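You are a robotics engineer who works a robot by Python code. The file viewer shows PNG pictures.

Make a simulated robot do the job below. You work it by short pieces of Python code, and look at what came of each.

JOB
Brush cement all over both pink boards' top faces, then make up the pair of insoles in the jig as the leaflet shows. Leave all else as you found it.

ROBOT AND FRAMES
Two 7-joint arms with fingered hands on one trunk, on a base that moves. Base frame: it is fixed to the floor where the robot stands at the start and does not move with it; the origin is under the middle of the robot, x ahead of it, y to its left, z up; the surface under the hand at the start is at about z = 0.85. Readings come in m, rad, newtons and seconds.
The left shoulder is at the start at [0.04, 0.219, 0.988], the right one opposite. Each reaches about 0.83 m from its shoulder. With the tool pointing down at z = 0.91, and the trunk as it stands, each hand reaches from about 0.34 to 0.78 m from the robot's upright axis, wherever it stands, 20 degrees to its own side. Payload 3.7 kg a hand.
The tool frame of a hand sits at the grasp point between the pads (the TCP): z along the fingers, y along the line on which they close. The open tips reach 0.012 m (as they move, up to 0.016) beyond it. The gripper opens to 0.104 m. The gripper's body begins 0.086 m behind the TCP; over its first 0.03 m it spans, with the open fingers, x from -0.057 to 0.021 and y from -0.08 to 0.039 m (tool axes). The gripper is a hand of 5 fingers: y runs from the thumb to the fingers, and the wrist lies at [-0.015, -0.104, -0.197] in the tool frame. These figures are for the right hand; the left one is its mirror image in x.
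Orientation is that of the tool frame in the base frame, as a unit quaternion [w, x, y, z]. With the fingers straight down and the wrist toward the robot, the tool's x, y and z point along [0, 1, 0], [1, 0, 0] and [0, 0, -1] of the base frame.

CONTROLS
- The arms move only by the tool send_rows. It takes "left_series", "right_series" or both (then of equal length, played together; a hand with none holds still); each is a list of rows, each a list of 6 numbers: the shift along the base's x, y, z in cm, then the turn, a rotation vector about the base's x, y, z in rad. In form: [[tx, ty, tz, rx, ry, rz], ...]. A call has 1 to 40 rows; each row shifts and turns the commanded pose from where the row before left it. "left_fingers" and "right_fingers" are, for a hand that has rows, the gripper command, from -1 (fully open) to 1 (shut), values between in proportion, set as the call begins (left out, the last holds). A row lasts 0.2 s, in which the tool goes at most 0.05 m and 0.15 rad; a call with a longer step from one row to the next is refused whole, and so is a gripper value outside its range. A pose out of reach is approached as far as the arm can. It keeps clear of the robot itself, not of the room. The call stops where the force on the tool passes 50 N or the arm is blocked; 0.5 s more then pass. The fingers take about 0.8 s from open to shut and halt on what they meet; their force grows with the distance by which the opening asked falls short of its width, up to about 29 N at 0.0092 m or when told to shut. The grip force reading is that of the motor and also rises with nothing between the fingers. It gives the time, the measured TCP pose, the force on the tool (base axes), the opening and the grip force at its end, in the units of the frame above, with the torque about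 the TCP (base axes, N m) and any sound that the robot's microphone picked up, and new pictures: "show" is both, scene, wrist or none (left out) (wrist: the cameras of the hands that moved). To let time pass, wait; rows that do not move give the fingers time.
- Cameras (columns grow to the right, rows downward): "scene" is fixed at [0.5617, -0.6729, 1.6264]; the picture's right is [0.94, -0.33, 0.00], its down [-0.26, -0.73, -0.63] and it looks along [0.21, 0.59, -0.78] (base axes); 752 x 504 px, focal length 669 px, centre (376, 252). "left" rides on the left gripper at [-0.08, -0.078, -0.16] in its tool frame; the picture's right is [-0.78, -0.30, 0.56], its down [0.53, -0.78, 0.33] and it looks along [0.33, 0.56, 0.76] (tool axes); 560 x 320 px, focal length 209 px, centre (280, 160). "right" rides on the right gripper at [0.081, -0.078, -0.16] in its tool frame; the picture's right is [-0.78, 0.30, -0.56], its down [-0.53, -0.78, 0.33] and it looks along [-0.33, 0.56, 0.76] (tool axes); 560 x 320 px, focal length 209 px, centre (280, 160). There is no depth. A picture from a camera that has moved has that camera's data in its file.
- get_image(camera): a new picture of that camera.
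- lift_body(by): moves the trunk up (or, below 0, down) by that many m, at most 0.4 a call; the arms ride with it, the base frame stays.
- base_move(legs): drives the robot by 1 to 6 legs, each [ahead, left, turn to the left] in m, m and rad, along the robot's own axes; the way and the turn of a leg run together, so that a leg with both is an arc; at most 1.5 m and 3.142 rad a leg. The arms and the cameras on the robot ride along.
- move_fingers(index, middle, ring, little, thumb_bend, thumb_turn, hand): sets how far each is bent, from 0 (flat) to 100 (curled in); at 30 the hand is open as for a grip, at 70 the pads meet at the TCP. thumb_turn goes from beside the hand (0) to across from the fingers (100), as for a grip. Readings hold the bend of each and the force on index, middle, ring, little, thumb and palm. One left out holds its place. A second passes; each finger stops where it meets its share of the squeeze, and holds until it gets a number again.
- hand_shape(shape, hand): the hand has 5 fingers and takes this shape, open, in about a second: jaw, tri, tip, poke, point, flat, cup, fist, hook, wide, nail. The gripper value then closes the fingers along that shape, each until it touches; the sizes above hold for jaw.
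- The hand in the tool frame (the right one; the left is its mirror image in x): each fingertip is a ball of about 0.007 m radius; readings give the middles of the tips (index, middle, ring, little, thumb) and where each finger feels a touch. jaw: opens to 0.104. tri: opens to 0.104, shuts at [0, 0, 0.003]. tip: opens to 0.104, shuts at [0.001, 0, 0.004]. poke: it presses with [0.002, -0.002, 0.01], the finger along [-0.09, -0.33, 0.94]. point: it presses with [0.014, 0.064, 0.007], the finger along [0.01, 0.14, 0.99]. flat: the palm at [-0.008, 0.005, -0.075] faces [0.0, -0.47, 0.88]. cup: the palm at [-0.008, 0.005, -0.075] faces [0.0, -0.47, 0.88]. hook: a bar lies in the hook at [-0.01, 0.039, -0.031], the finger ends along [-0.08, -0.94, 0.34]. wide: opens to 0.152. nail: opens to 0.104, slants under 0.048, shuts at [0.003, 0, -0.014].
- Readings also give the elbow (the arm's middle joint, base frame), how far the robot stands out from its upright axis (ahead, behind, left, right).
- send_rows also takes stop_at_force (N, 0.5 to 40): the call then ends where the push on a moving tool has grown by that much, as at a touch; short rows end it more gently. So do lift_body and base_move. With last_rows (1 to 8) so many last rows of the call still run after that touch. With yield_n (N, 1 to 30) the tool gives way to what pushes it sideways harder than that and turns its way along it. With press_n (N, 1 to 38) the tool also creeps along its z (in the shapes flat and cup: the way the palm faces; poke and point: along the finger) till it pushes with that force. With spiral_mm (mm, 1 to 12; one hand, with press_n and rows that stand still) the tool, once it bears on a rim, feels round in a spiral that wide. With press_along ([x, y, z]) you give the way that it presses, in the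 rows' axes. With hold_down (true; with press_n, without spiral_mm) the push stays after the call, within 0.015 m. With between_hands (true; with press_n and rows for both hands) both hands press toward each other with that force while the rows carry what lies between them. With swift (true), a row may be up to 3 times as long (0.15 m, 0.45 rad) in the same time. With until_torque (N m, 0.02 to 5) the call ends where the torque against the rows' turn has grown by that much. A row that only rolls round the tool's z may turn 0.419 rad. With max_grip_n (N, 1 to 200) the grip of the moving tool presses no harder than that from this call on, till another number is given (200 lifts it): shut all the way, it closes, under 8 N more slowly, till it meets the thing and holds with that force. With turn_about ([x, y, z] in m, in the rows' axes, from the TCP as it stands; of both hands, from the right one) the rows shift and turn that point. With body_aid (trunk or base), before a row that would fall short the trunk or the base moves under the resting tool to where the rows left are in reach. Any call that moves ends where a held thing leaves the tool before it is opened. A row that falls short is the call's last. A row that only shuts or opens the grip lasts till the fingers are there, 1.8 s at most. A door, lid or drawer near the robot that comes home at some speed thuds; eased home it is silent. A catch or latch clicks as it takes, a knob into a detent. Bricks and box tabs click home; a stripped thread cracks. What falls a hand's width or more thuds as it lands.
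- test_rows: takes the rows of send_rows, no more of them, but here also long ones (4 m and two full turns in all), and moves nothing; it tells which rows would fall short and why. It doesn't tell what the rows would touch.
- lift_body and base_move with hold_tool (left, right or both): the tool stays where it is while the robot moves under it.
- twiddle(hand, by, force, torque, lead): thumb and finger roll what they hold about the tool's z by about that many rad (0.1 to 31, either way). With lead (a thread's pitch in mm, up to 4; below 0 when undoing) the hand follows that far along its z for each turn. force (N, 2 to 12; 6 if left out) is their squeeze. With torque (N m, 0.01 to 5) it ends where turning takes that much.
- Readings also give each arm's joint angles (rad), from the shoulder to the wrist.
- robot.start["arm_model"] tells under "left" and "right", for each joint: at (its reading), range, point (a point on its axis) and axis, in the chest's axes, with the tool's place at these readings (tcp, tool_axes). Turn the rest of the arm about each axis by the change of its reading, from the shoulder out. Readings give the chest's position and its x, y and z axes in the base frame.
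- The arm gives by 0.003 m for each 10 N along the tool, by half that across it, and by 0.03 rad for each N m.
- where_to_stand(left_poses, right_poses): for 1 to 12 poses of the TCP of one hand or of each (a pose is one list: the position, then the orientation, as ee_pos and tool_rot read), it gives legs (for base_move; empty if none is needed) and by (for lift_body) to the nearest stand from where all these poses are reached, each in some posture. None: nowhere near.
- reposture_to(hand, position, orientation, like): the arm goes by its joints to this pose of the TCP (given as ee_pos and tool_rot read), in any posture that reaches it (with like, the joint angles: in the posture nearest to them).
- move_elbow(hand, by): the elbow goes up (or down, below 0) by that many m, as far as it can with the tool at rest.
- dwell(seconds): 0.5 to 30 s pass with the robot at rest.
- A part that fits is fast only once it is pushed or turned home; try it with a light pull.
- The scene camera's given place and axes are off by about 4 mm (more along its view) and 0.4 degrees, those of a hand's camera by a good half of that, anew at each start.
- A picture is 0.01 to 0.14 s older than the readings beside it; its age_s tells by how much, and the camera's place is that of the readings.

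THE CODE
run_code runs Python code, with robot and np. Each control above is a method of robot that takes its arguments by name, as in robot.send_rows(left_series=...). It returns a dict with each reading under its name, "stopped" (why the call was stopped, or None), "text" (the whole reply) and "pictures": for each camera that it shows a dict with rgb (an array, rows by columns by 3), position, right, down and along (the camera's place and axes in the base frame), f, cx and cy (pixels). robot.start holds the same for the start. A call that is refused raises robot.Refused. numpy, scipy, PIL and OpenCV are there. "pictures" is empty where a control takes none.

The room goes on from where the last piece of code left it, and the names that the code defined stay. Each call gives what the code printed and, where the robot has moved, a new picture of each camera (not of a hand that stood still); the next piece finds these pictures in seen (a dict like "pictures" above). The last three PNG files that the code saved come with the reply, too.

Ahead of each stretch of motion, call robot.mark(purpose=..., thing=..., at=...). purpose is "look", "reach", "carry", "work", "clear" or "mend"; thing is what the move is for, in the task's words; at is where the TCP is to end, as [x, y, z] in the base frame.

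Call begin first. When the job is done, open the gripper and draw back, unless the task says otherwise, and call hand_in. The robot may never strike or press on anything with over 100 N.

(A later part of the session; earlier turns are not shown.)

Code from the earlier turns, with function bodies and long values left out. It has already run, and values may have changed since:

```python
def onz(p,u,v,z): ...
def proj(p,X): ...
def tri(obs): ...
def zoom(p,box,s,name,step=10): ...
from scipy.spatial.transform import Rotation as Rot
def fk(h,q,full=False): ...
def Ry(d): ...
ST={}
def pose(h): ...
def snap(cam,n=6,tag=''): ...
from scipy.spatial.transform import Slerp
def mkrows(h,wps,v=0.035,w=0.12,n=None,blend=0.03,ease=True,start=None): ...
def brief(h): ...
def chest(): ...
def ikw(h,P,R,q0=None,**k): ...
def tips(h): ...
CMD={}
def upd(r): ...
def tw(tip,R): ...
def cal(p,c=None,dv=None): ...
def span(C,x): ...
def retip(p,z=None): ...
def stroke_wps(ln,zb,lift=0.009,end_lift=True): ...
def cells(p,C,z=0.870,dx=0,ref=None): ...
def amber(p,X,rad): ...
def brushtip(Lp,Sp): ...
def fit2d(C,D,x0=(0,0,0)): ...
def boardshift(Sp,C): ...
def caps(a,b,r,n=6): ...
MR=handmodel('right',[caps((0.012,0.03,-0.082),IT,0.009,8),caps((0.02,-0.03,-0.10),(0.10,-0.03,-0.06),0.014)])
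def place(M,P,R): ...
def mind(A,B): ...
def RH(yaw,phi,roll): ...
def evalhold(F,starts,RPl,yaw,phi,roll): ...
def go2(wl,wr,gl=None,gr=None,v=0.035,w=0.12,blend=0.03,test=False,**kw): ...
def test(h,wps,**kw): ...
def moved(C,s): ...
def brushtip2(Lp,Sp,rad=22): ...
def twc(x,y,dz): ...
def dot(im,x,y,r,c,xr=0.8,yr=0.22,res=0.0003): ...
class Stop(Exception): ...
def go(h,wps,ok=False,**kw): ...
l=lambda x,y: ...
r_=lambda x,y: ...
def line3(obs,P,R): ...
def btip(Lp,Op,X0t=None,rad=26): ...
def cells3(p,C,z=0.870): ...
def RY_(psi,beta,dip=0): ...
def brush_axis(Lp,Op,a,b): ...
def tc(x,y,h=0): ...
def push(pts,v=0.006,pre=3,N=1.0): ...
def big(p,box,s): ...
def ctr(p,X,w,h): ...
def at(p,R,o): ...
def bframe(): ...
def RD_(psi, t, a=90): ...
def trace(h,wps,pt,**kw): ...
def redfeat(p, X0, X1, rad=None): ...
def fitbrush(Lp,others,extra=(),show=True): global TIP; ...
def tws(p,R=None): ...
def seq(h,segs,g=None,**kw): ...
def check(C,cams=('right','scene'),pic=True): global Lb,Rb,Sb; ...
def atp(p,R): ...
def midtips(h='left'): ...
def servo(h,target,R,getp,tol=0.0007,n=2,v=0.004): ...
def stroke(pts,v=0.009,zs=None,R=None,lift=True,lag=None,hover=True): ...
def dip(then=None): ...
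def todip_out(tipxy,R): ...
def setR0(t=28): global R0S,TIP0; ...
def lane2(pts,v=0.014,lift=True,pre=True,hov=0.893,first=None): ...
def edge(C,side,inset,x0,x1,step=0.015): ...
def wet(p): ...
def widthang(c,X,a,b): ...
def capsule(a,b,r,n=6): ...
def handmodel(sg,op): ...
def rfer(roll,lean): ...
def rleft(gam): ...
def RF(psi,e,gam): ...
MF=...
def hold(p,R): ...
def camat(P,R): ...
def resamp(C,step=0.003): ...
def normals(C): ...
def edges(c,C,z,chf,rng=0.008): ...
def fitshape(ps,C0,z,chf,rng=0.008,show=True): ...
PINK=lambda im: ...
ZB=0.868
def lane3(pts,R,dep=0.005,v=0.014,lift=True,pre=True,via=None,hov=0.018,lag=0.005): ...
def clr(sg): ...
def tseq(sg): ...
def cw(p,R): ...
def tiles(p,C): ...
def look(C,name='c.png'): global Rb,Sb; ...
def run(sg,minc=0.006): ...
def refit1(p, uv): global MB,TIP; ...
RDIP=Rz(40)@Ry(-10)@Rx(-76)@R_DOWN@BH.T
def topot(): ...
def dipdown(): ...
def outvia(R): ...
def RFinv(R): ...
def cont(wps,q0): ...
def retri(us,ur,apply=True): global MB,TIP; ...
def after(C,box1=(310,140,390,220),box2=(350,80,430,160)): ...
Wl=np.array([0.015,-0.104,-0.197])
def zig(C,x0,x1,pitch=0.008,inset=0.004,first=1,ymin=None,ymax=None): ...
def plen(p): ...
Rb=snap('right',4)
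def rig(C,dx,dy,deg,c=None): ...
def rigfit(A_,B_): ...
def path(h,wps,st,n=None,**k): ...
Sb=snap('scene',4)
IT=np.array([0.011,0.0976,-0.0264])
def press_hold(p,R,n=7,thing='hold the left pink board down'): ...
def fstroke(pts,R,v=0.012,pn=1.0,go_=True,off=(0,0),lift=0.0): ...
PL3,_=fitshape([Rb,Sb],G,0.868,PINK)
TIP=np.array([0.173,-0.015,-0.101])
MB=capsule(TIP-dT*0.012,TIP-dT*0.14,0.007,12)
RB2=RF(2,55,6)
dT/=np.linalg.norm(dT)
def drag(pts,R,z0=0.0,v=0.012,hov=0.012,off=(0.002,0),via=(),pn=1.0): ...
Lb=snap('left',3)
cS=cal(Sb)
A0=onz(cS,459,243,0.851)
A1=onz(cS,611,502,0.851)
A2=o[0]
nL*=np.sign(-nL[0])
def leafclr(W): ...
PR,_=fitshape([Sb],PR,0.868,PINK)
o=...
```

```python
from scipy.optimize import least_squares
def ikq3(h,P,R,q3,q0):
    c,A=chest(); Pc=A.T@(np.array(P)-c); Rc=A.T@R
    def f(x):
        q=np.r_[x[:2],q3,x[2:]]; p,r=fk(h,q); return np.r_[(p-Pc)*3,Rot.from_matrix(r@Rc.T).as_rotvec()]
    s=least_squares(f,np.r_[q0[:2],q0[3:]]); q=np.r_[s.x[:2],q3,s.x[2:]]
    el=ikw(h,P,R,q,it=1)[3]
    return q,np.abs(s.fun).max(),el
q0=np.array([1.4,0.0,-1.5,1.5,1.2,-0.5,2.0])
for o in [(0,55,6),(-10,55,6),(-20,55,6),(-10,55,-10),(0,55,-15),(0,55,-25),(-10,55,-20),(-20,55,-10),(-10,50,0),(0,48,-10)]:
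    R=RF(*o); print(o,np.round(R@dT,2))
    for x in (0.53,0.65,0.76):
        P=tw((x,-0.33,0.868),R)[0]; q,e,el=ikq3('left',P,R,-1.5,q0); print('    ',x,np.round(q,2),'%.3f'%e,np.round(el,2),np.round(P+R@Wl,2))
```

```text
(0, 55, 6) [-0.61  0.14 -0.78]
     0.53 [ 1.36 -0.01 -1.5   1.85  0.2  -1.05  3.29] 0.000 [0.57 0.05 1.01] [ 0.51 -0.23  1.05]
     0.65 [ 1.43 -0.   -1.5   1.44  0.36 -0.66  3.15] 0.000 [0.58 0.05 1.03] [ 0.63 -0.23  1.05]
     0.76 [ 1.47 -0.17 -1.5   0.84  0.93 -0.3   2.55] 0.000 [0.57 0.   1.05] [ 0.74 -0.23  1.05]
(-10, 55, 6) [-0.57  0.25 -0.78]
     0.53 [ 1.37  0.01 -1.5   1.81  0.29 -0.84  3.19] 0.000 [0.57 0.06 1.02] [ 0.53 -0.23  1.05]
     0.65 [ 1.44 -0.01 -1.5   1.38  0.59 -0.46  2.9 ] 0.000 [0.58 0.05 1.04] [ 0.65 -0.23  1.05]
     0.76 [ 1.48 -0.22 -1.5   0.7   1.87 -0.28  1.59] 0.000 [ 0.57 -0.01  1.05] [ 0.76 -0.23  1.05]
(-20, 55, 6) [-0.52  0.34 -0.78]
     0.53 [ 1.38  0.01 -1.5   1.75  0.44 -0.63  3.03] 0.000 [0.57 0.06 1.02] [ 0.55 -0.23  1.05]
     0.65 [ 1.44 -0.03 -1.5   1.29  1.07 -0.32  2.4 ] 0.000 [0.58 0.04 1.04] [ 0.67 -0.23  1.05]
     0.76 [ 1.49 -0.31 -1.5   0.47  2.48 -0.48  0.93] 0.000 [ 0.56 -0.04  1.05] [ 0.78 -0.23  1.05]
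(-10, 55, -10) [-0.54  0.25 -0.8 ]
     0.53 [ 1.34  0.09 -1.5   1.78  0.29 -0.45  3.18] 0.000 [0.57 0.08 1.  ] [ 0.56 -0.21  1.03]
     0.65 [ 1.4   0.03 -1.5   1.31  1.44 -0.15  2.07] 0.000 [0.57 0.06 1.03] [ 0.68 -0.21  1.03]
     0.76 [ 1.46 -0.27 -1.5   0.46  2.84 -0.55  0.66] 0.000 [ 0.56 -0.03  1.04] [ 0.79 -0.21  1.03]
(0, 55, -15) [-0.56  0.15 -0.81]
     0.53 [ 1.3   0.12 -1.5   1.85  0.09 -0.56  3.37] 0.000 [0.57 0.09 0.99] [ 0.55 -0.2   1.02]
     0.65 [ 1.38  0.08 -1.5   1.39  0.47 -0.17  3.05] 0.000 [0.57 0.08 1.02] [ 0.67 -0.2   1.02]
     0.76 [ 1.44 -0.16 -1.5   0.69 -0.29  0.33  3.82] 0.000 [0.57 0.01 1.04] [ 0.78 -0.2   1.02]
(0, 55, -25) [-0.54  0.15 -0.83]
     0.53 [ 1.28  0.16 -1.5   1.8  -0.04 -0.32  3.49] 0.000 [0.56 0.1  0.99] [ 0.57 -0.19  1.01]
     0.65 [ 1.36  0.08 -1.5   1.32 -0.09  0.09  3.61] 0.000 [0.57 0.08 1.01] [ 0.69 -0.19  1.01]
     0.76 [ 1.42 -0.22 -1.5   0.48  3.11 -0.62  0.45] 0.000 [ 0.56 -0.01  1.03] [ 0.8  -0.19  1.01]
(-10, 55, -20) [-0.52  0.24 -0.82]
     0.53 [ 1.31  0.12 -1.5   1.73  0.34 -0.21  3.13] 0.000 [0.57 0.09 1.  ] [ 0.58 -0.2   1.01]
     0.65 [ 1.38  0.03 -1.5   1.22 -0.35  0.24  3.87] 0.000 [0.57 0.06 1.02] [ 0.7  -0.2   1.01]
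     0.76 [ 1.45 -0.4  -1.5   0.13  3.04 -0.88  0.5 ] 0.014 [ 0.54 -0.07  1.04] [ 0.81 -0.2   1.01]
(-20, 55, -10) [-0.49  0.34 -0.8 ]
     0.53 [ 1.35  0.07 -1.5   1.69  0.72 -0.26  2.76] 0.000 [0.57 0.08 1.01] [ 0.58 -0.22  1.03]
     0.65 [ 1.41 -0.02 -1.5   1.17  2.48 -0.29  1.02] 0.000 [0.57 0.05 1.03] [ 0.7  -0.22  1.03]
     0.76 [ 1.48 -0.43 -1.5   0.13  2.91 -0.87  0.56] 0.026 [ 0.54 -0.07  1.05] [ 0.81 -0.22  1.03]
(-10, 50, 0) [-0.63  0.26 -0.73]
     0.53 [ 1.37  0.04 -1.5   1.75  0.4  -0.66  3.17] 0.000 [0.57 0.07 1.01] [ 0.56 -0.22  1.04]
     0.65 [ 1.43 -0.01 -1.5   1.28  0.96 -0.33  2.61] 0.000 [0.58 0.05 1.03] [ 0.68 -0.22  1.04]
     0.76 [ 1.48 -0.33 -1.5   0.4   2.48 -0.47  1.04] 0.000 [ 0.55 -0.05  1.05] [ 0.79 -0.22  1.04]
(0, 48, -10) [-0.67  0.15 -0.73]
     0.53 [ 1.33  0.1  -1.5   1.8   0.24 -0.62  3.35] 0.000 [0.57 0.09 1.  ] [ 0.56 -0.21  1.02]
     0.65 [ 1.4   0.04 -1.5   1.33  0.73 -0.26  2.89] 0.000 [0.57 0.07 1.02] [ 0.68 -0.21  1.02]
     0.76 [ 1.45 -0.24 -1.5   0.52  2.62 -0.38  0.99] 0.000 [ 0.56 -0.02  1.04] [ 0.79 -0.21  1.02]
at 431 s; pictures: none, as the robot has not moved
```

```python
MRn=handmodel('right') if False else MR
RD=RF(-8,57,6); print(np.round(RD@dT,2))
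ext=[(0.522,-0.333),(0.53,-0.348),(0.545,-0.356),(0.558,-0.357),(0.53,-0.315),(0.558,-0.31)]
res=[]
for hx,hy in [(0.60,-0.350),(0.64,-0.353),(0.69,-0.36),(0.73,-0.355)]:
  for yaw in (60,75,90,105,120):
    for phi in (28,40,50,58):
      for roll in (-25,-5,15):
        Rh=RH(yaw,phi,roll); ph=hold((hx,hy),Rh)[0]; M=place(MR,ph,Rh); far=np.linalg.norm(M[:,:3]-[hx,hy,0.875],axis=1)>0.035
        zmin=(M[far,2]-M[far,3]).min()
        if zmin<0.881: continue
        for o in [(-8,57,6),(5,57,0)]:
            R=RF(*o); c=min(min(mind(place(MF,*tw((x,y,0.868),R)),M),mind(place(MB,*tw((x,y,0.868),R)),M)) for x,y in ext)
            res.append((round(c,3),hx,yaw,phi,roll,o,round(zmin,3),round(leafclr(M),3)))
res.sort(key=lambda r:-r[0])
for o in [(-8,57,6),(5,57,0)]:
    for r_ in [r_ for r_ in res if r_[5]==o][:10]: print(r_)
print(MR.shape,MF.shape); print(np.round(MR[-12:],3))
```

```text
[-0.56  0.22 -0.8 ]
(np.float64(0.029), 0.73, 120, 28, 15, (-8, 57, 6), np.float64(0.886), np.float64(0.085))
(np.float64(0.015), 0.73, 120, 28, -5, (-8, 57, 6), np.float64(0.899), np.float64(0.096))
(np.float64(0.01), 0.69, 120, 28, 15, (-8, 57, 6), np.float64(0.886), np.float64(0.122))
(np.float64(0.009), 0.73, 105, 28, 15, (-8, 57, 6), np.float64(0.886), np.float64(0.097))
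(np.float64(0.008), 0.73, 120, 40, 15, (-8, 57, 6), np.float64(0.901), np.float64(0.095))
(np.float64(-0.0), 0.73, 105, 28, -5, (-8, 57, 6), np.float64(0.899), np.float64(0.105))
(np.float64(-0.0), 0.73, 120, 40, -5, (-8, 57, 6), np.float64(0.902), np.float64(0.106))
(np.float64(-0.002), 0.69, 105, 28, 15, (-8, 57, 6), np.float64(0.886), np.float64(0.134))
(np.float64(-0.005), 0.73, 105, 40, -5, (-8, 57, 6), np.float64(0.902), np.float64(0.113))
(np.float64(-0.012), 0.73, 120, 28, -25, (-8, 57, 6), np.float64(0.897), np.float64(0.112))
(np.float64(0.045), 0.73, 120, 28, 15, (5, 57, 0), np.float64(0.886), np.float64(0.085))
(np.float64(0.024), 0.73, 105, 28, 15, (5, 57, 0), np.float64(0.886), np.float64(0.097))
(np.float64(0.019), 0.73, 120, 40, 15, (5, 57, 0), np.float64(0.901), np.float64(0.095))
(np.float64(0.017), 0.73, 120, 28, -5, (5, 57, 0), np.float64(0.899), np.float64(0.096))
(np.float64(0.011), 0.69, 105, 28, 15, (5, 57, 0), np.float64(0.886), np.float64(0.134))
(np.float64(0.01), 0.69, 120, 28, 15, (5, 57, 0), np.float64(0.886), np.float64(0.122))
(np.float64(0.01), 0.73, 105, 28, -5, (5, 57, 0), np.float64(0.899), np.float64(0.105))
(np.float64(0.006), 0.69, 90, 28, 15, (5, 57, 0), np.float64(0.886), np.float64(0.151))
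(np.float64(0.006), 0.73, 120, 28, -25, (5, 57, 0), np.float64(0.897), np.float64(0.112))
(np.float64(0.005), 0.73, 90, 28, -5, (5, 57, 0), np.float64(0.899), np.float64(0.119))
(65, 4) (66, 4)
[[ 0.012  0.047 -0.064  0.009]
 [ 0.012  0.056 -0.055  0.009]
 [ 0.011  0.065 -0.046  0.009]
 [ 0.011  0.074 -0.037  0.009]
 [ 0.011  0.082 -0.028  0.009]
 [ 0.011  0.091 -0.019  0.009]
 [ 0.02  -0.03  -0.1    0.014]
 [ 0.036 -0.03  -0.092  0.014]
 [ 0.052 -0.03  -0.084  0.014]
 [ 0.068 -0.03  -0.076  0.014]
 [ 0.084 -0.03  -0.068  0.014]
 [ 0.1   -0.03  -0.06   0.014]]
at 431 s; pictures: none, as the robot has not moved
```

```python
RHR=RH(68,28,-5); hp=np.array([0.531,-0.338])
Pr,Rr=pose('right'); ft=Pr+Rr@IT; CMD['right']=None
T0=CMD['left'][0]+RB2@TIP
Rm=Slerp([0,1],Rot.from_matrix([RB2,RDIP]))([0.55])[0].as_matrix()
wl=[tw(T0+[0.003,0,0.02],RB2),tw((0.85,0.085,0.942),Rm),tw((0.925,0.155,0.950),RDIP),tw((0.961,0.177,0.942),RDIP)]
wr=[at(ft+[0,0,0.03],Rr,IT),at((0.535,-0.06,0.92),RH(32,28,-5),IT),at((0.535,-0.29,0.92),RHR,IT),at((hp[0],hp[1],0.90),RHR,IT),at((hp[0],hp[1],0.884),RHR,IT)]
go2(wl,wr,test=True,blend=0.012)
sl,sr=CMD['left'],pose('right'); n=max(len(mkrows('left',wl,0.035,0.12,None,0.012,start=sl)),len(mkrows('right',wr,0.035,0.12,None,0.012,start=sr)))
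pl,pr=path('left',wl,sl,n,blend=0.012),path('right',wr,sr,n,blend=0.012)
print(n,min(mind(place(MF,*a),place(MR,*b)) for a,b in zip(pl,pr)),min(leafclr(place(MF,*a)) for a in pl),np.round([ (place(MR,*b)[:,2]-place(MR,*b)[:,3]).min() for b in pr],3))
print(RDIP@dT, max((place(MF,*a)[:,0]+place(MF,*a)[:,3]).max() for a in pl), tw((0.961,0.177,0.871),RDIP)[0])
```

```text
every row is in reach
left fingertips at the last pose, as now bent (base frame): [[0.976, 0.106, 1.114], [0.975, 0.112, 1.096], [0.971, 0.121, 1.08], [0.97, 0.127, 1.064], [1.027, 0.115, 1.155]]
right fingertips at the last pose, as now bent (base frame): [[0.537, -0.332, 0.883], [0.517, -0.415, 0.958], [0.532, -0.42, 0.966], [0.543, -0.422, 0.97], [0.405, -0.398, 0.963]]
14 0.20866279632495383 0.08515952468176494 [0.878 0.895 0.904 0.908 0.908 0.908 0.908 0.908 0.908 0.908 0.908 0.898 0.885 0.872]
[-0.1491  0.3729 -0.9158] 1.035921475868716 [1.0194 0.0595 1.0271]
at 431 s; pictures: scene
```

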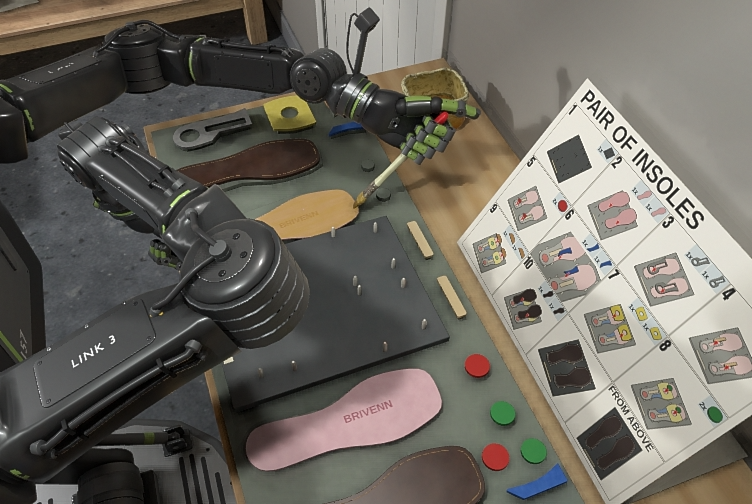

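```python
PD=np.array([0.959,0.180])
wl[-1]=tw((*PD,0.942),RDIP); wl[-2]=tw((0.925,0.158,0.950),RDIP)
robot.mark(purpose='carry',thing='brush to the cement pot',at=list(map(float,wl[-1][0])))
go2(wl,wr,blend=0.012)
print(ST['right_fingertips'][0],tips('right')[0],ST['left_elbow'],ST['right_elbow'])
Sb=snap('scene',4); Rb=snap('right',4); P_,R_=pose('left'); us=proj(cal(Sb),P_+R_@TIP); print(us)
zoom(Sb,(380,20,500,140),7,'a.png')
```

```text
t435.0 stop: None
left P[1.0187 0.0613 1.0972] F[ 0.2 -1.  -0.8] open 0.0000 grip 29.1 ff[2.7, 1.7, 0.1, 3.5, 0.1, 0.1] q[ 1.4   0.58 -1.16  0.99  0.52 -0.16  2.03]
right P[ 0.5046 -0.4339  0.9055] F[ 0.8  0.5 -0.5] open 0.1521 grip 0.0 ff[0.0, 0.0, 0.0, 0.0, 0.0, 0.0] q[ 1.61  1.36 -1.38  2.42  1.69 -1.58 -0.16]
[0.0071, 0.1008, -0.0311] [ 0.5351 -0.3355  0.8818] [0.5335, 0.2324, 1.0382] [0.3497, -0.6726, 1.0837]
[432.0815  74.6235]
at 435 s; pictures: scene, right, left, a.png
```

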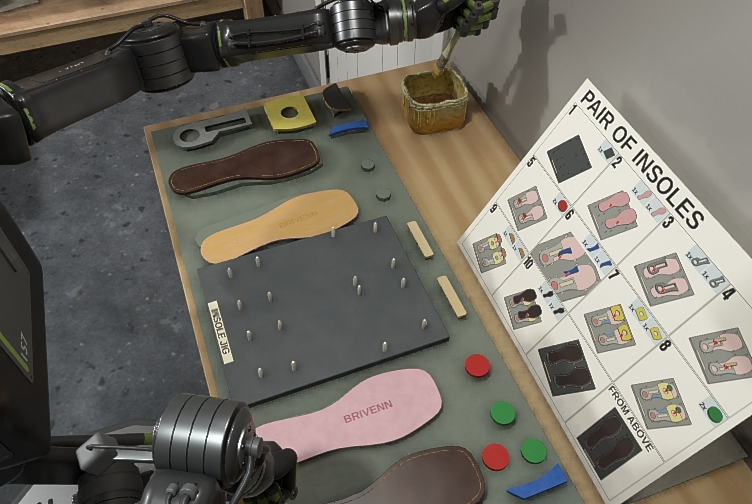

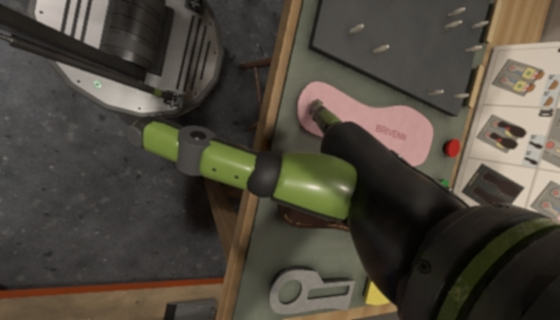

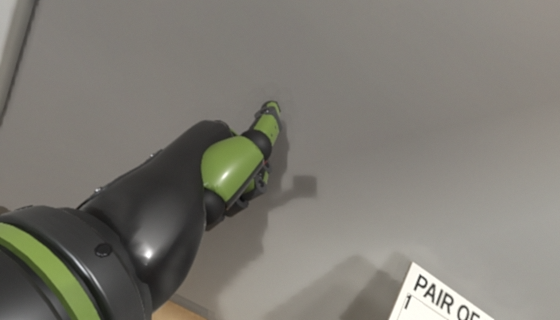

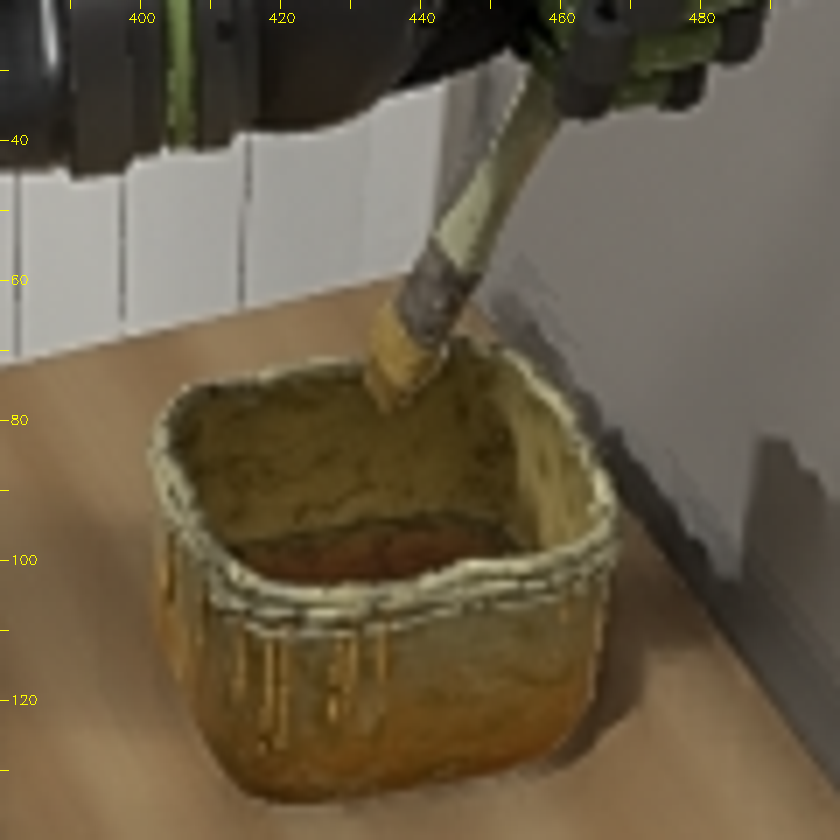

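```python
IT=np.array([0.0071,0.1008,-0.0311])
press_hold((0.532,-0.336),RHR,n=6,thing='hold the right pink board down')
def dipdown():
    robot.mark(purpose='work',thing='dip the brush in the cement',at=list(map(float,tw((*PD,0.871),RDIP)[0])))
    return go('left',[tw((*PD,0.871),RDIP)],v=0.025,post=1,quiet=True)
dipdown(); print(brief('left'))
def outR(R,end):
    S=Slerp([0,1],Rot.from_matrix([RDIP,R]))
    return [tw((*PD,0.944),RDIP),tw((0.885,0.125,0.948),S([0.3])[0].as_matrix()),tw((0.78,-0.03,0.94),S([0.75])[0].as_matrix()),tw((0.70,-0.22,0.925),R),tw(end,R)]
RD=RF(-6,57,6)
wps=outR(RD,(0.66,-0.325,0.892)); sg=[(wps,dict(v=0.04,blend=0.015))]; print(clr(sg),tseq(sg)[:80])
print(min(leafclr(place(MF,*a)) for a in path('left',wps,CMD['left'],v=0.04,blend=0.015)))
print(np.round(cont(wps,ST['left_joint angles'])[::8],2))
```

```text
t437.2 stop: None right P[ 0.5012 -0.4356  0.8953] F[-0.3 -2.   5.8] open 0.1536 grip 2.6 ff[5.4, 0.1, 0.0, 0.1, 0.1, 0.0] q[ 1.58  1.39 -1.39  2.44  1.66 -1.54 -0.17]
[ 0.5337 -0.3336  0.8751] 6
left P[1.018  0.0621 1.0261] F[-0.5  0.   0.1] open 0.0000 grip 28.9 ff[2.6, 1.6, 0.0, 3.5, 0.1, 0.1] q[ 1.2   0.53 -0.97  0.96  0.38 -0.09  1.98]
[0.138 0.114 0.974] every row is in reach
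left fingertips at the last pose, as now bent (base frame)
0.09759905653315636
[[ 1.21  0.53 -0.99  0.95  0.39 -0.08  1.98  0.    0.99]
 [ 1.42  0.63 -1.23  1.08  0.63 -0.18  2.03  0.    1.05]
 [ 1.59  0.75 -1.48  1.33  1.04 -0.23  2.04  0.    1.08]
 [ 1.61  0.72 -1.49  1.46  1.16 -0.3   2.09  0.    1.09]
 [ 1.6   0.65 -1.48  1.54  1.23 -0.35  2.18  0.    1.09]
 [ 1.54  0.52 -1.41  1.57  1.04 -0.43  2.4   0.    1.07]
 [ 1.49  0.36 -1.36  1.55  0.92 -0.48  2.54  0.    1.06]
 [ 1.41  0.18 -1.33  1.5   0.73 -0.56  2.67  0.    1.03]
 [ 1.34 -0.   -1.31  1.43  0.55 -0.62  2.76  0.    1.01]]
at 439 s; pictures: scene, right, left
```

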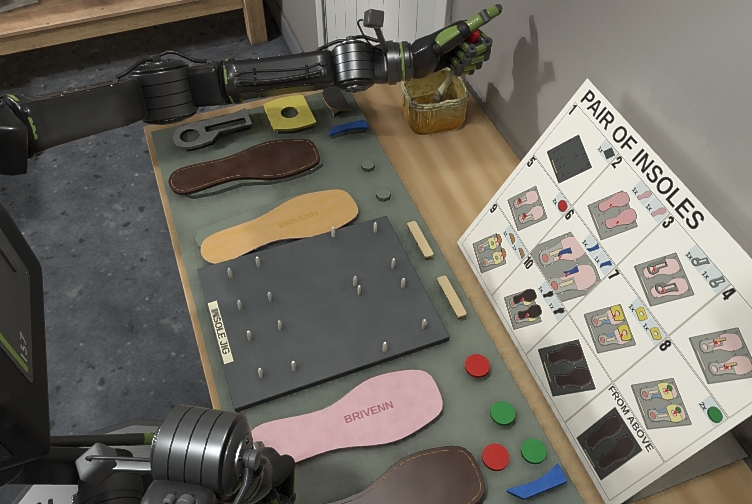

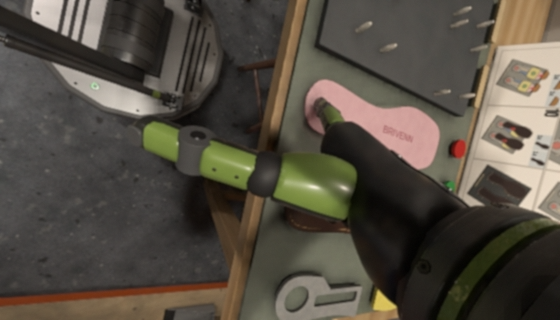

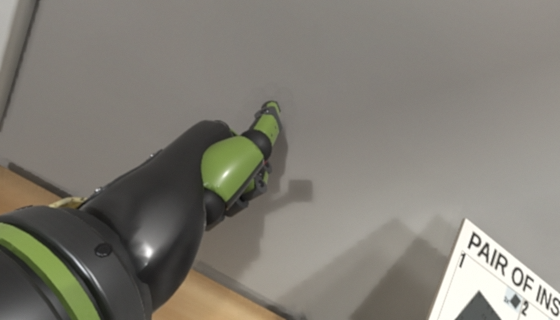

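```python
robot.mark(purpose='work',thing='brush cement on the right pink board',at=list(map(float,wps[-1][0])))
run(sg); print(brief('left'),ST['left_elbow'])
after(PR); PR,_=fitshape([Rb,Sb],PR,0.868,PINK)
```

```text
left P[ 0.7582 -0.4196  1.0446] F[ 0.4 -0.4  0.4] open 0.0000 grip 29.2 ff[2.4, 1.5, 0.0, 3.0, 0.0, 0.0] q[ 1.31 -0.01 -1.26  1.43  0.56 -0.64  2.69] [0.57, 0.0489, 0.9998]
[[ 0.4    nan  0.   -0.01   nan -0.  ]
 [ 0.    0.08  0.01  0.19  0.01 -0.01]
 [ 0.    0.    0.03 -0.   -0.01 -0.01]
 [ 0.     nan  0.   -0.01   nan -0.01]
 [ 0.     nan  0.05 -0.01   nan -0.01]
 [-0.     nan  0.09 -0.01   nan -0.01]
 [-0.     nan  0.06 -0.01   nan  0.06]]
[358.8323 401.2766] [415.3534 127.4344]
shift [ 0.0019 -0.0009 -2.6005] med res 0.0004 mean 0.0004 n 285
at 444 s; pictures: scene, left, c.png, a.png
```

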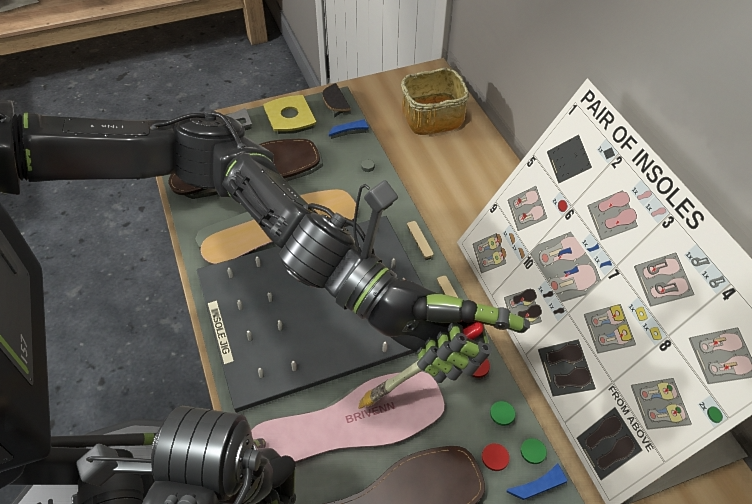

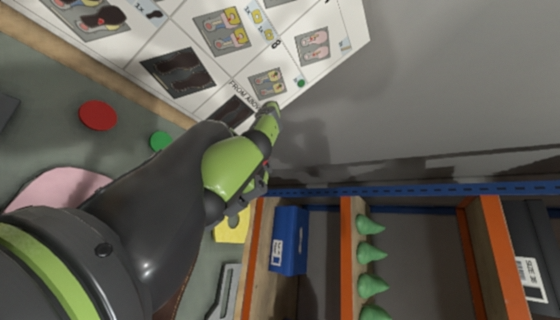

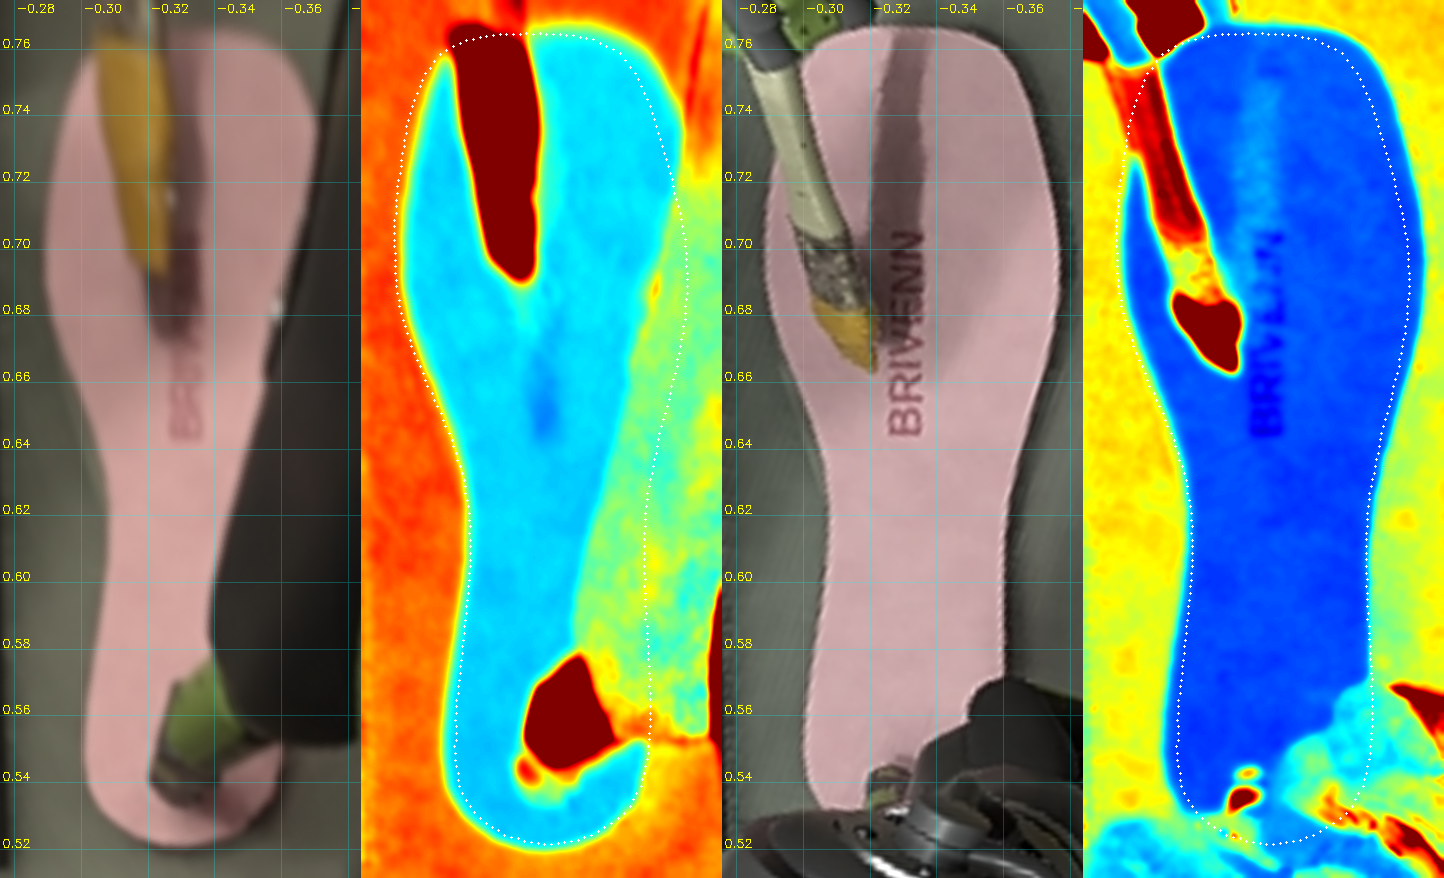

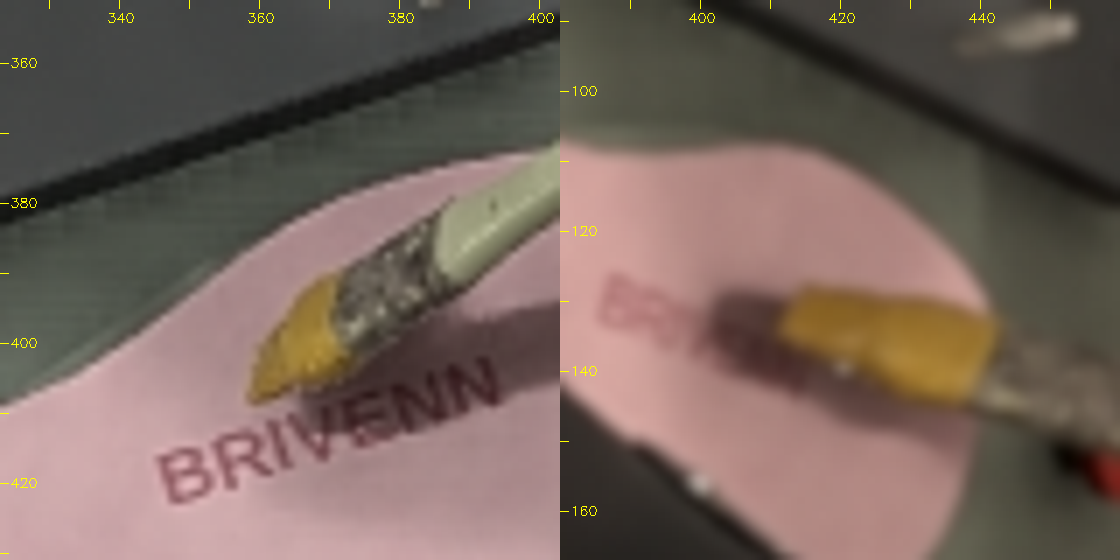

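```python
retri((359.3,405.5),(412.3,130.7))
for a,b in (((360.5,402),(413.5,128)),((358.3,408.5),(411.2,133.7))): print(tri([(cal(Sb),*a),(cal(Rb),*b)]))
dT=TIP-np.array([-0.008,0.010,-0.059]); dT/=np.linalg.norm(dT); MB=capsule(TIP-dT*0.012,TIP-dT*0.14,0.007,12); print(RD@dT)
for x in np.arange(0.55,0.766,0.015): print('%.3f'%x,np.round(span(PR,x),4))
w=[tw((0.60,-0.322,0.885),RD),tw((0.556,-0.320,0.880),RD)]
print(clr([(w,dict(v=0.025))]),np.round(cont(w,ST['left_joint angles'])[-1],2))
```

```text
tip [ 0.1752 -0.0134 -0.1036] old [ 0.1726 -0.0135 -0.1078] [array([-0., -0.]), array([-0.,  0.])]
(array([ 0.6648, -0.3236,  0.8885]), [array([0. , 0.1]), array([ 0.1, -0.1])])
(array([ 0.6592, -0.3323,  0.8915]), [array([0. , 0.2]), array([ 0.1, -0.2])])
[-0.5644  0.1675 -0.8083]
0.550 [-0.3586 -0.3005]
0.565 [-0.3599 -0.3016]
0.580 [-0.3599 -0.3036]
0.595 [-0.3596 -0.3059]
0.610 [-0.3601 -0.3078]
0.625 [-0.3615 -0.3079]
0.640 [-0.3652 -0.3053]
0.655 [-0.3697 -0.3002]
0.670 [-0.3736 -0.2945]
0.685 [-0.376  -0.2903]
0.700 [-0.3765 -0.289 ]
0.715 [-0.3745 -0.2903]
0.730 [-0.3714 -0.2925]
0.745 [-0.3671 -0.2962]
0.760 [-0.3587 -0.3039]
[0.049 0.037 0.964] [ 1.17  0.02 -1.26  1.83  0.31 -0.94  2.87  0.    0.96]
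at 444 s; pictures: none, as the robot has not moved
```

```python
run([(w,dict(v=0.025,blend=0.01))]); print(brief('left'),ST['left_elbow'])
if ST['left_elbow'][2]>0.945:
    robot.mark(purpose='work',thing='brush cement on the right pink board',at=list(map(float,tw((0.76,-0.322,ZB),RD)[0])))
    drag([(0.552,-0.320),(0.62,-0.3225),(0.759,-0.322)],RD,z0=-0.001)
    after(PR)
```

```text
left P[ 0.6543 -0.4108  1.0341] F[-0.1  1.5 -0.4] open 0.0000 grip 29.1 ff[2.4, 1.4, 0.0, 3.1, 0.1, 0.2] q[ 1.07 -0.02 -1.17  1.83  0.31 -0.97  2.74] [0.5424, 0.0481, 0.9291]
at 446 s; pictures: scene, left
```

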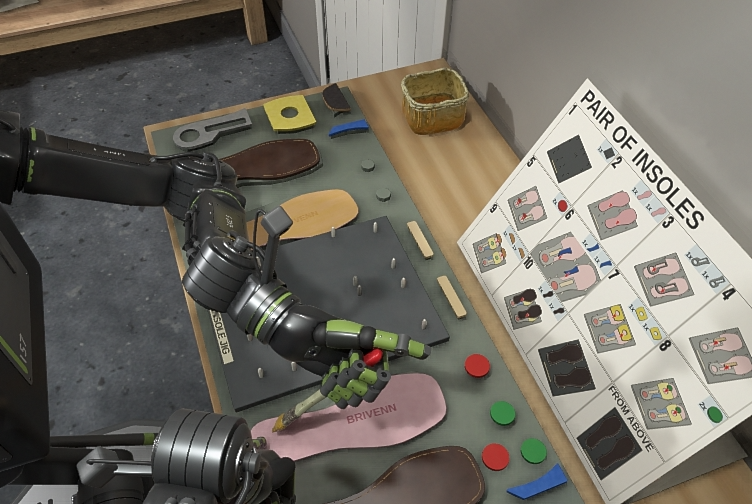

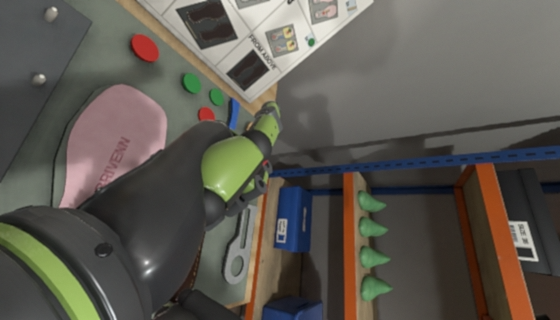

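```python
RD=RF(-12,57,6)
w=[tw((0.589,-0.321,0.878),RD)]
run([(w,dict(v=0.02,w=0.06))]); print(brief('left'),ST['left_elbow'])
if ST['left_elbow'][2]>0.95:
    robot.mark(purpose='work',thing='brush cement on the right pink board',at=list(map(float,tw((0.76,-0.322,ZB),RD)[0])))
    run([([tw((0.588,-0.321,ZB-0.001),RD)],dict(v=0.008))]); print(ST['left_elbow'])
    fstroke([(0.62,-0.3215),(0.761,-0.321)],RD); print(ST['left_elbow'])
    after(PR)
```

```text
left P[ 0.678  -0.4214  1.0327] F[-0.6  0.2  0.3] open 0.0000 grip 28.9 ff[2.4, 1.3, 0.0, 3.1, 0.1, 0.0] q[ 1.14  0.   -1.17  1.68  0.51 -0.78  2.6 ] [0.5518, 0.0566, 0.9497]
at 447 s; pictures: scene, left
```

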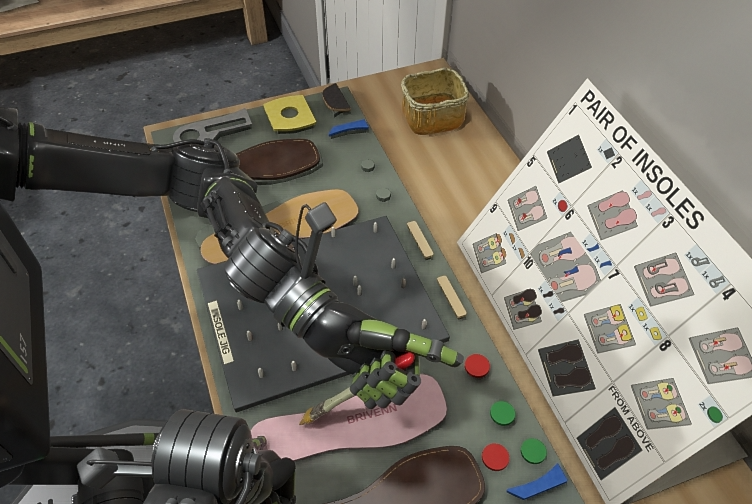

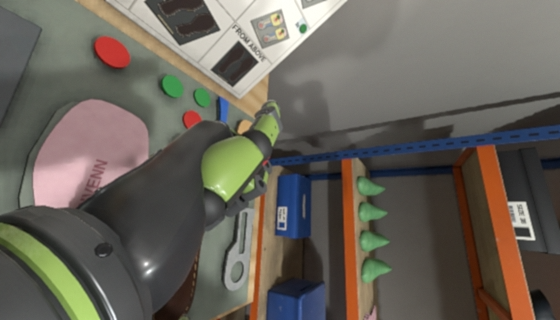

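```python
r=upd(robot.move_elbow(hand='left',by=0.04)); print(r['stopped'],brief('left'),ST['left_elbow']); print(brief('right'),ST['right_fingertips'][0],tips('right')[0])
after(PR); PR,_=fitshape([Rb,Sb],PR,0.868,PINK)
```

```text
None left P[ 0.6775 -0.4216  1.0327] F[ 0.7  0.4 -0.3] open 0.0000 grip 29.3 ff[2.4, 1.4, 0.0, 3.1, 0.1, 0.0] q[ 1.26  0.04 -1.31  1.68  0.48 -0.71  2.79] [0.5686, 0.0659, 0.9893]
right P[ 0.5016 -0.4355  0.8882] F[-1.2 -0.8  4.5] open 0.1578 grip 2.6 ff[4.7, 0.1, 0.0, 0.1, 0.0, 0.0] q[ 1.57  1.39 -1.4   2.44  1.64 -1.52 -0.17] [0.0031, 0.1077, -0.0439] [ 0.5397 -0.3264  0.8749]
[[ 0.09   nan  0.01  0.     nan  0.  ]
 [ 0.17  0.    0.01  0.61  0.02  0.  ]
 [ 0.1  -0.01  0.05  0.59 -0.01 -0.01]
 [ 0.27   nan  0.    0.     nan -0.01]
 [ 0.31   nan  0.05  0.01   nan -0.01]
 [-0.     nan  0.08 -0.01   nan -0.01]
 [-0.     nan  0.18 -0.01   nan  0.06]]
[300.6996 422.6257] [367.5326 107.8336]
shift [ 0.002  -0.0016 -2.8705] med res 0.0004 mean 0.0004 n 239
at 448 s; pictures: scene, c.png, a.png
```

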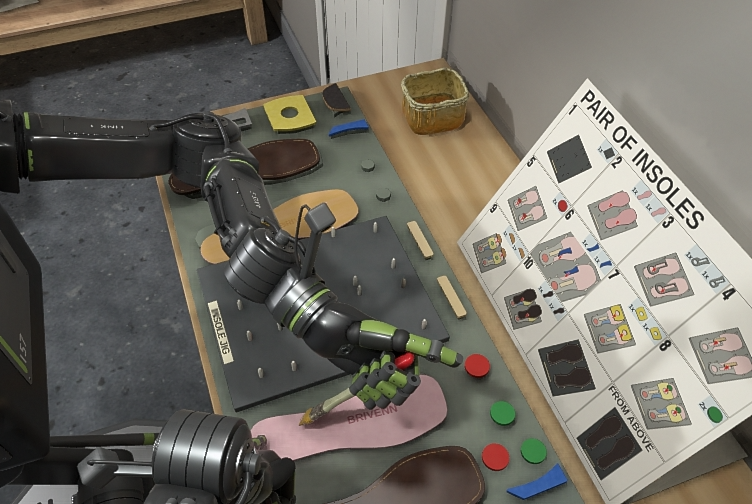

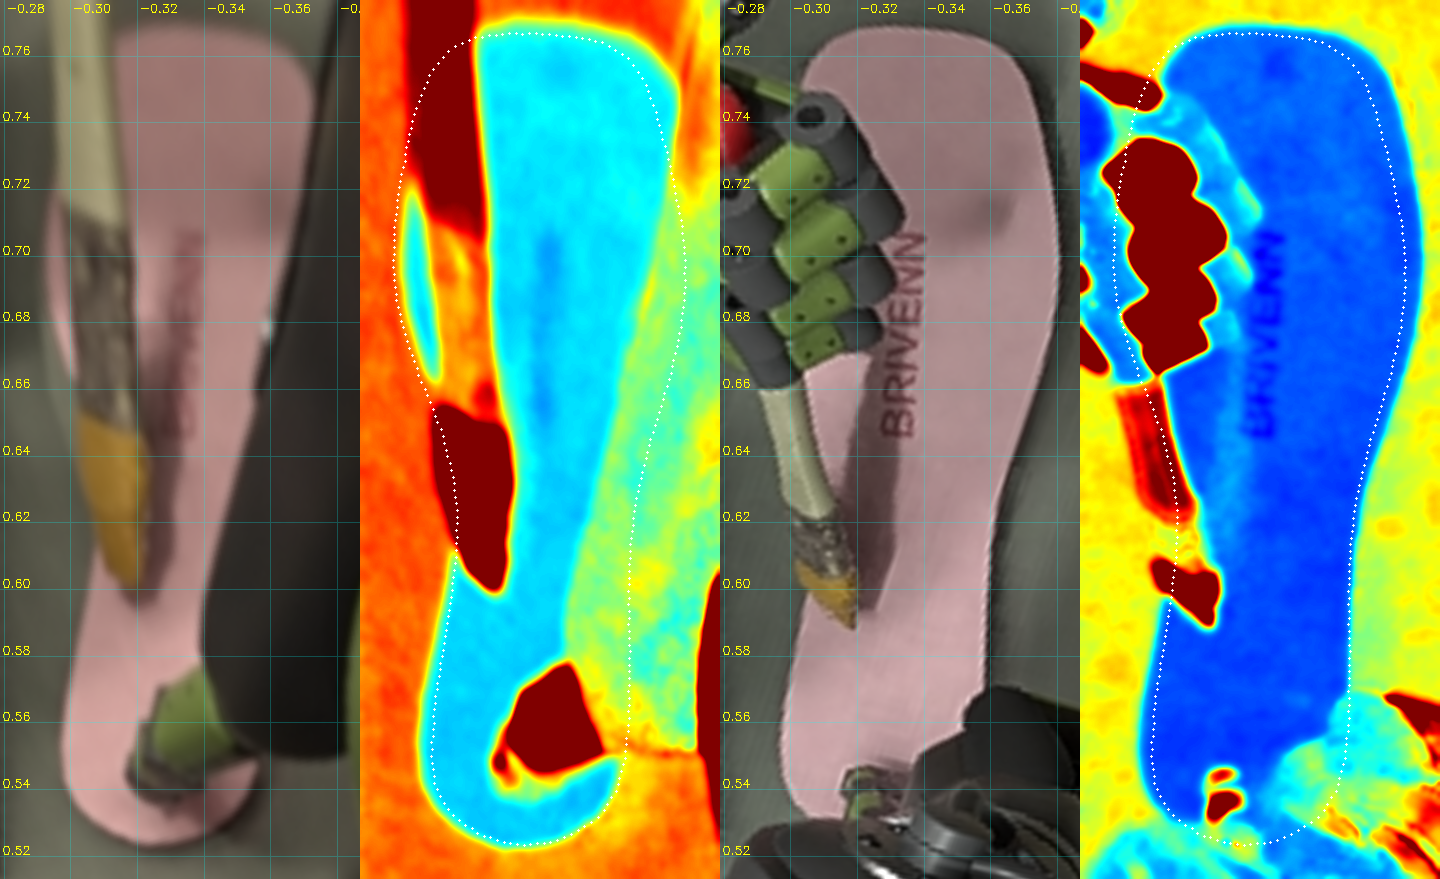

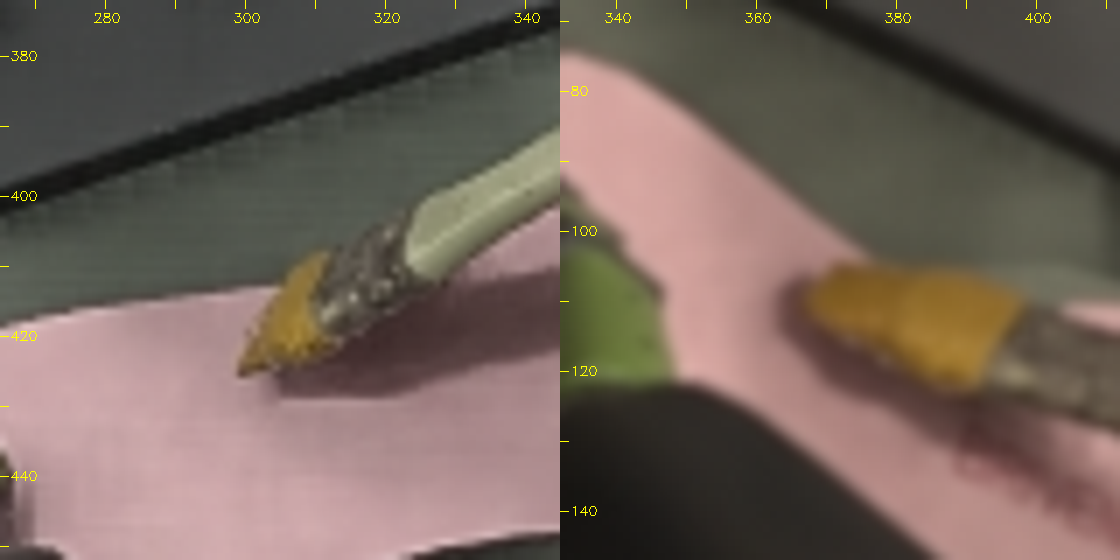

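```python
Pr,Rr=pose('right')
robot.mark(purpose='mend',thing='hold on the right pink board',at=list(map(float,Pr+[0,0,0.03])))
go('right',[(Pr+[0,0,0.034],RHR)],v=0.015)
r=upd(robot.move_fingers(index=11,hand='right')); print(ST['right_bend'],ST['right_fingertips'][0],tips('right')[0])
```

```text
t448.7 stop: None right P[ 0.5012 -0.4364  0.9187] F[-0.4  0.  -0.1] open 0.1573 grip 0.0 ff[0.1, 0.1, 0.0, 0.1, 0.0, 0.1] q[ 1.63  1.36 -1.34  2.42  1.75 -1.61 -0.16]
[0.0, 100.0, 100.0, 100.0, 33.0, 15.0] [0.0114, 0.0977, -0.0281] [ 0.5252 -0.3399  0.8943]
at 450 s; pictures: scene, right
```

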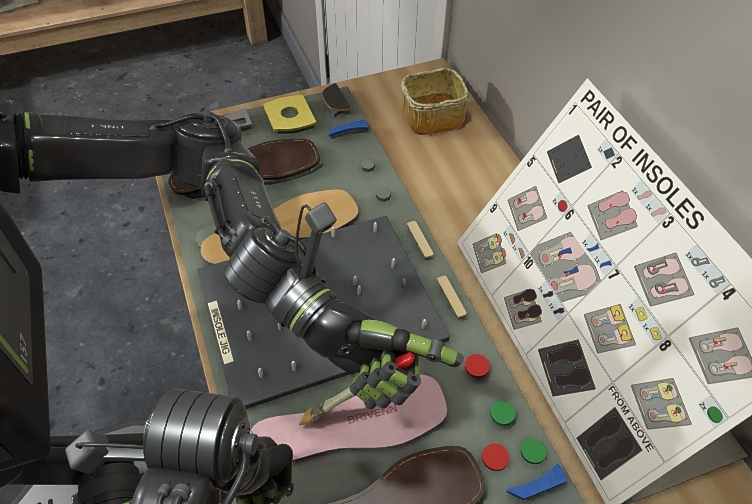

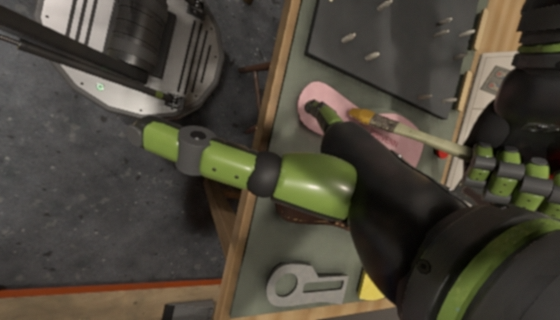

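```python
ITg=np.array([0.010,0.089,-0.014])
go('right',[at((0.537,-0.325,0.886),RHR,ITg)],v=0.008,max_grip_n=200,post=2)
print(ST['right_bend'],ST['right_fingertips'][0],tips('right')[0])
```

```text
t451.7 stop: None right P[ 0.5157 -0.4085  0.9132] F[ 0.1  0.4 -0.3] open 0.1419 grip 0.1 ff[0.0, 0.0, 0.0, 0.2, 0.0, 0.0] q[ 1.61  1.24 -1.35  2.4   1.7  -1.6  -0.07]
[10.0, 100.0, 100.0, 100.0, 33.0, 15.0] [0.0085, 0.0853, -0.012] [ 0.5367 -0.3308  0.8814]
at 452 s; pictures: scene, right
```

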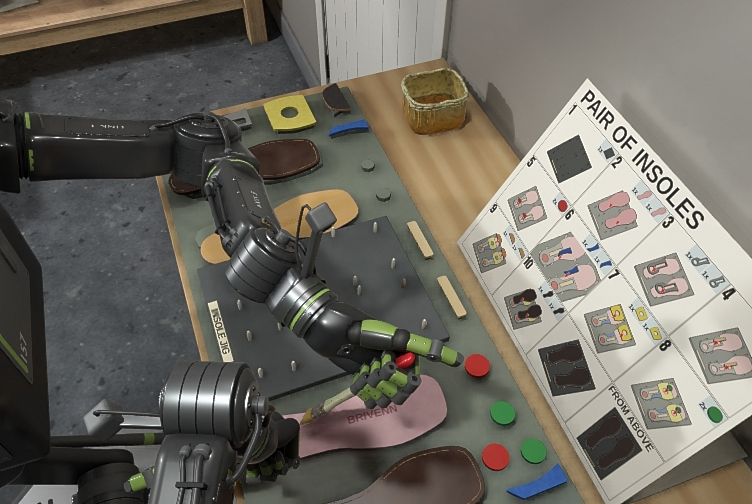

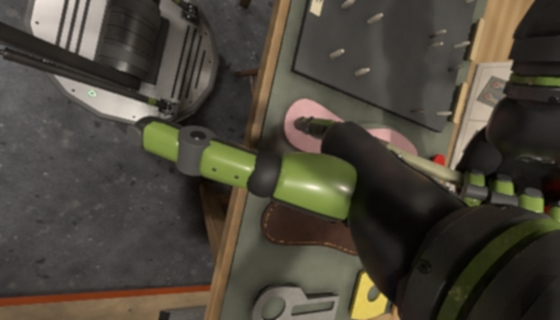

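```python
IT=np.array(ST['right_fingertips'][0])
press_hold((0.536,-0.327),RHR,n=6,thing='hold the right pink board down')
print(ST['right_fingertips'][0],ST['right_bend'])
k=np.argmin(np.linalg.norm(MR[:,:3]-[0.012,0.047,-0.064],axis=1)); print(k)
MR=MR.copy(); MR[k:k+6,:3]=np.linspace([0.012,0.047,-0.064],IT,6)
after(PR); PR,_=fitshape([Rb,Sb],PR,0.868,PINK)
M=place(MR,*pose('right'))
for y in (-0.312,-0.335,-0.355): print(y,round(mind(place(MF,*tw((0.588,y,0.868),RD)),M),3),round(mind(place(MB,*tw((0.588,y,0.868),RD)),M),3))
for x in np.arange(0.55,0.77,0.015): print('%.3f'%x,np.round(span(PR,x),4))
```

```text
t454.2 stop: None right P[ 0.5147 -0.4048  0.905 ] F[ 0.6 -0.5  6.5] open 0.1412 grip 2.9 ff[5.8, 0.0, 0.0, 0.0, 0.0, 0.1] q[ 1.59  1.25 -1.36  2.41  1.68 -1.56 -0.07]
[ 0.5355 -0.327   0.8753] 6
[0.0085, 0.0845, -0.0122] [11.0, 100.0, 100.0, 100.0, 33.0, 15.0]
53
[[ 0.19   nan  0.06 -0.     nan  0.  ]
 [ 0.01  0.05  0.07  0.59 -0.   -0.  ]
 [ 0.    0.04  0.06  0.59 -0.01 -0.  ]
 [ 0.03   nan  0.07  0.01   nan  0.01]
 [ 0.07   nan  0.26  0.01   nan -0.  ]
 [ 0.36   nan  0.06  0.05   nan  0.19]
 [ 0.01   nan  0.    0.09   nan  0.17]]
[301.402  422.1482] [341.4425 132.5852]
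shift [ 0.0007 -0.0002 -1.448 ] med res 0.0006 mean 0.0006 n 204
-0.312 0.055 0.044
-0.335 0.043 0.044
-0.355 0.033 0.036
0.550 [-0.3528 -0.2951]
0.565 [-0.3552 -0.2962]
0.580 [-0.3564 -0.2994]
0.595 [-0.3573 -0.3026]
0.610 [-0.3589 -0.3058]
0.625 [-0.3615 -0.3078]
0.640 [-0.3663 -0.3074]
0.655 [-0.3719 -0.3041]
0.670 [-0.3772 -0.2996]
0.685 [-0.3806 -0.2959]
0.700 [-0.3822 -0.2947]
0.715 [-0.3811 -0.2961]
0.730 [-0.3791 -0.2989]
0.745 [-0.3761 -0.3033]
0.760 [-0.3692 -0.31  ]
at 454 s; pictures: scene, right, c.png, a.png
```

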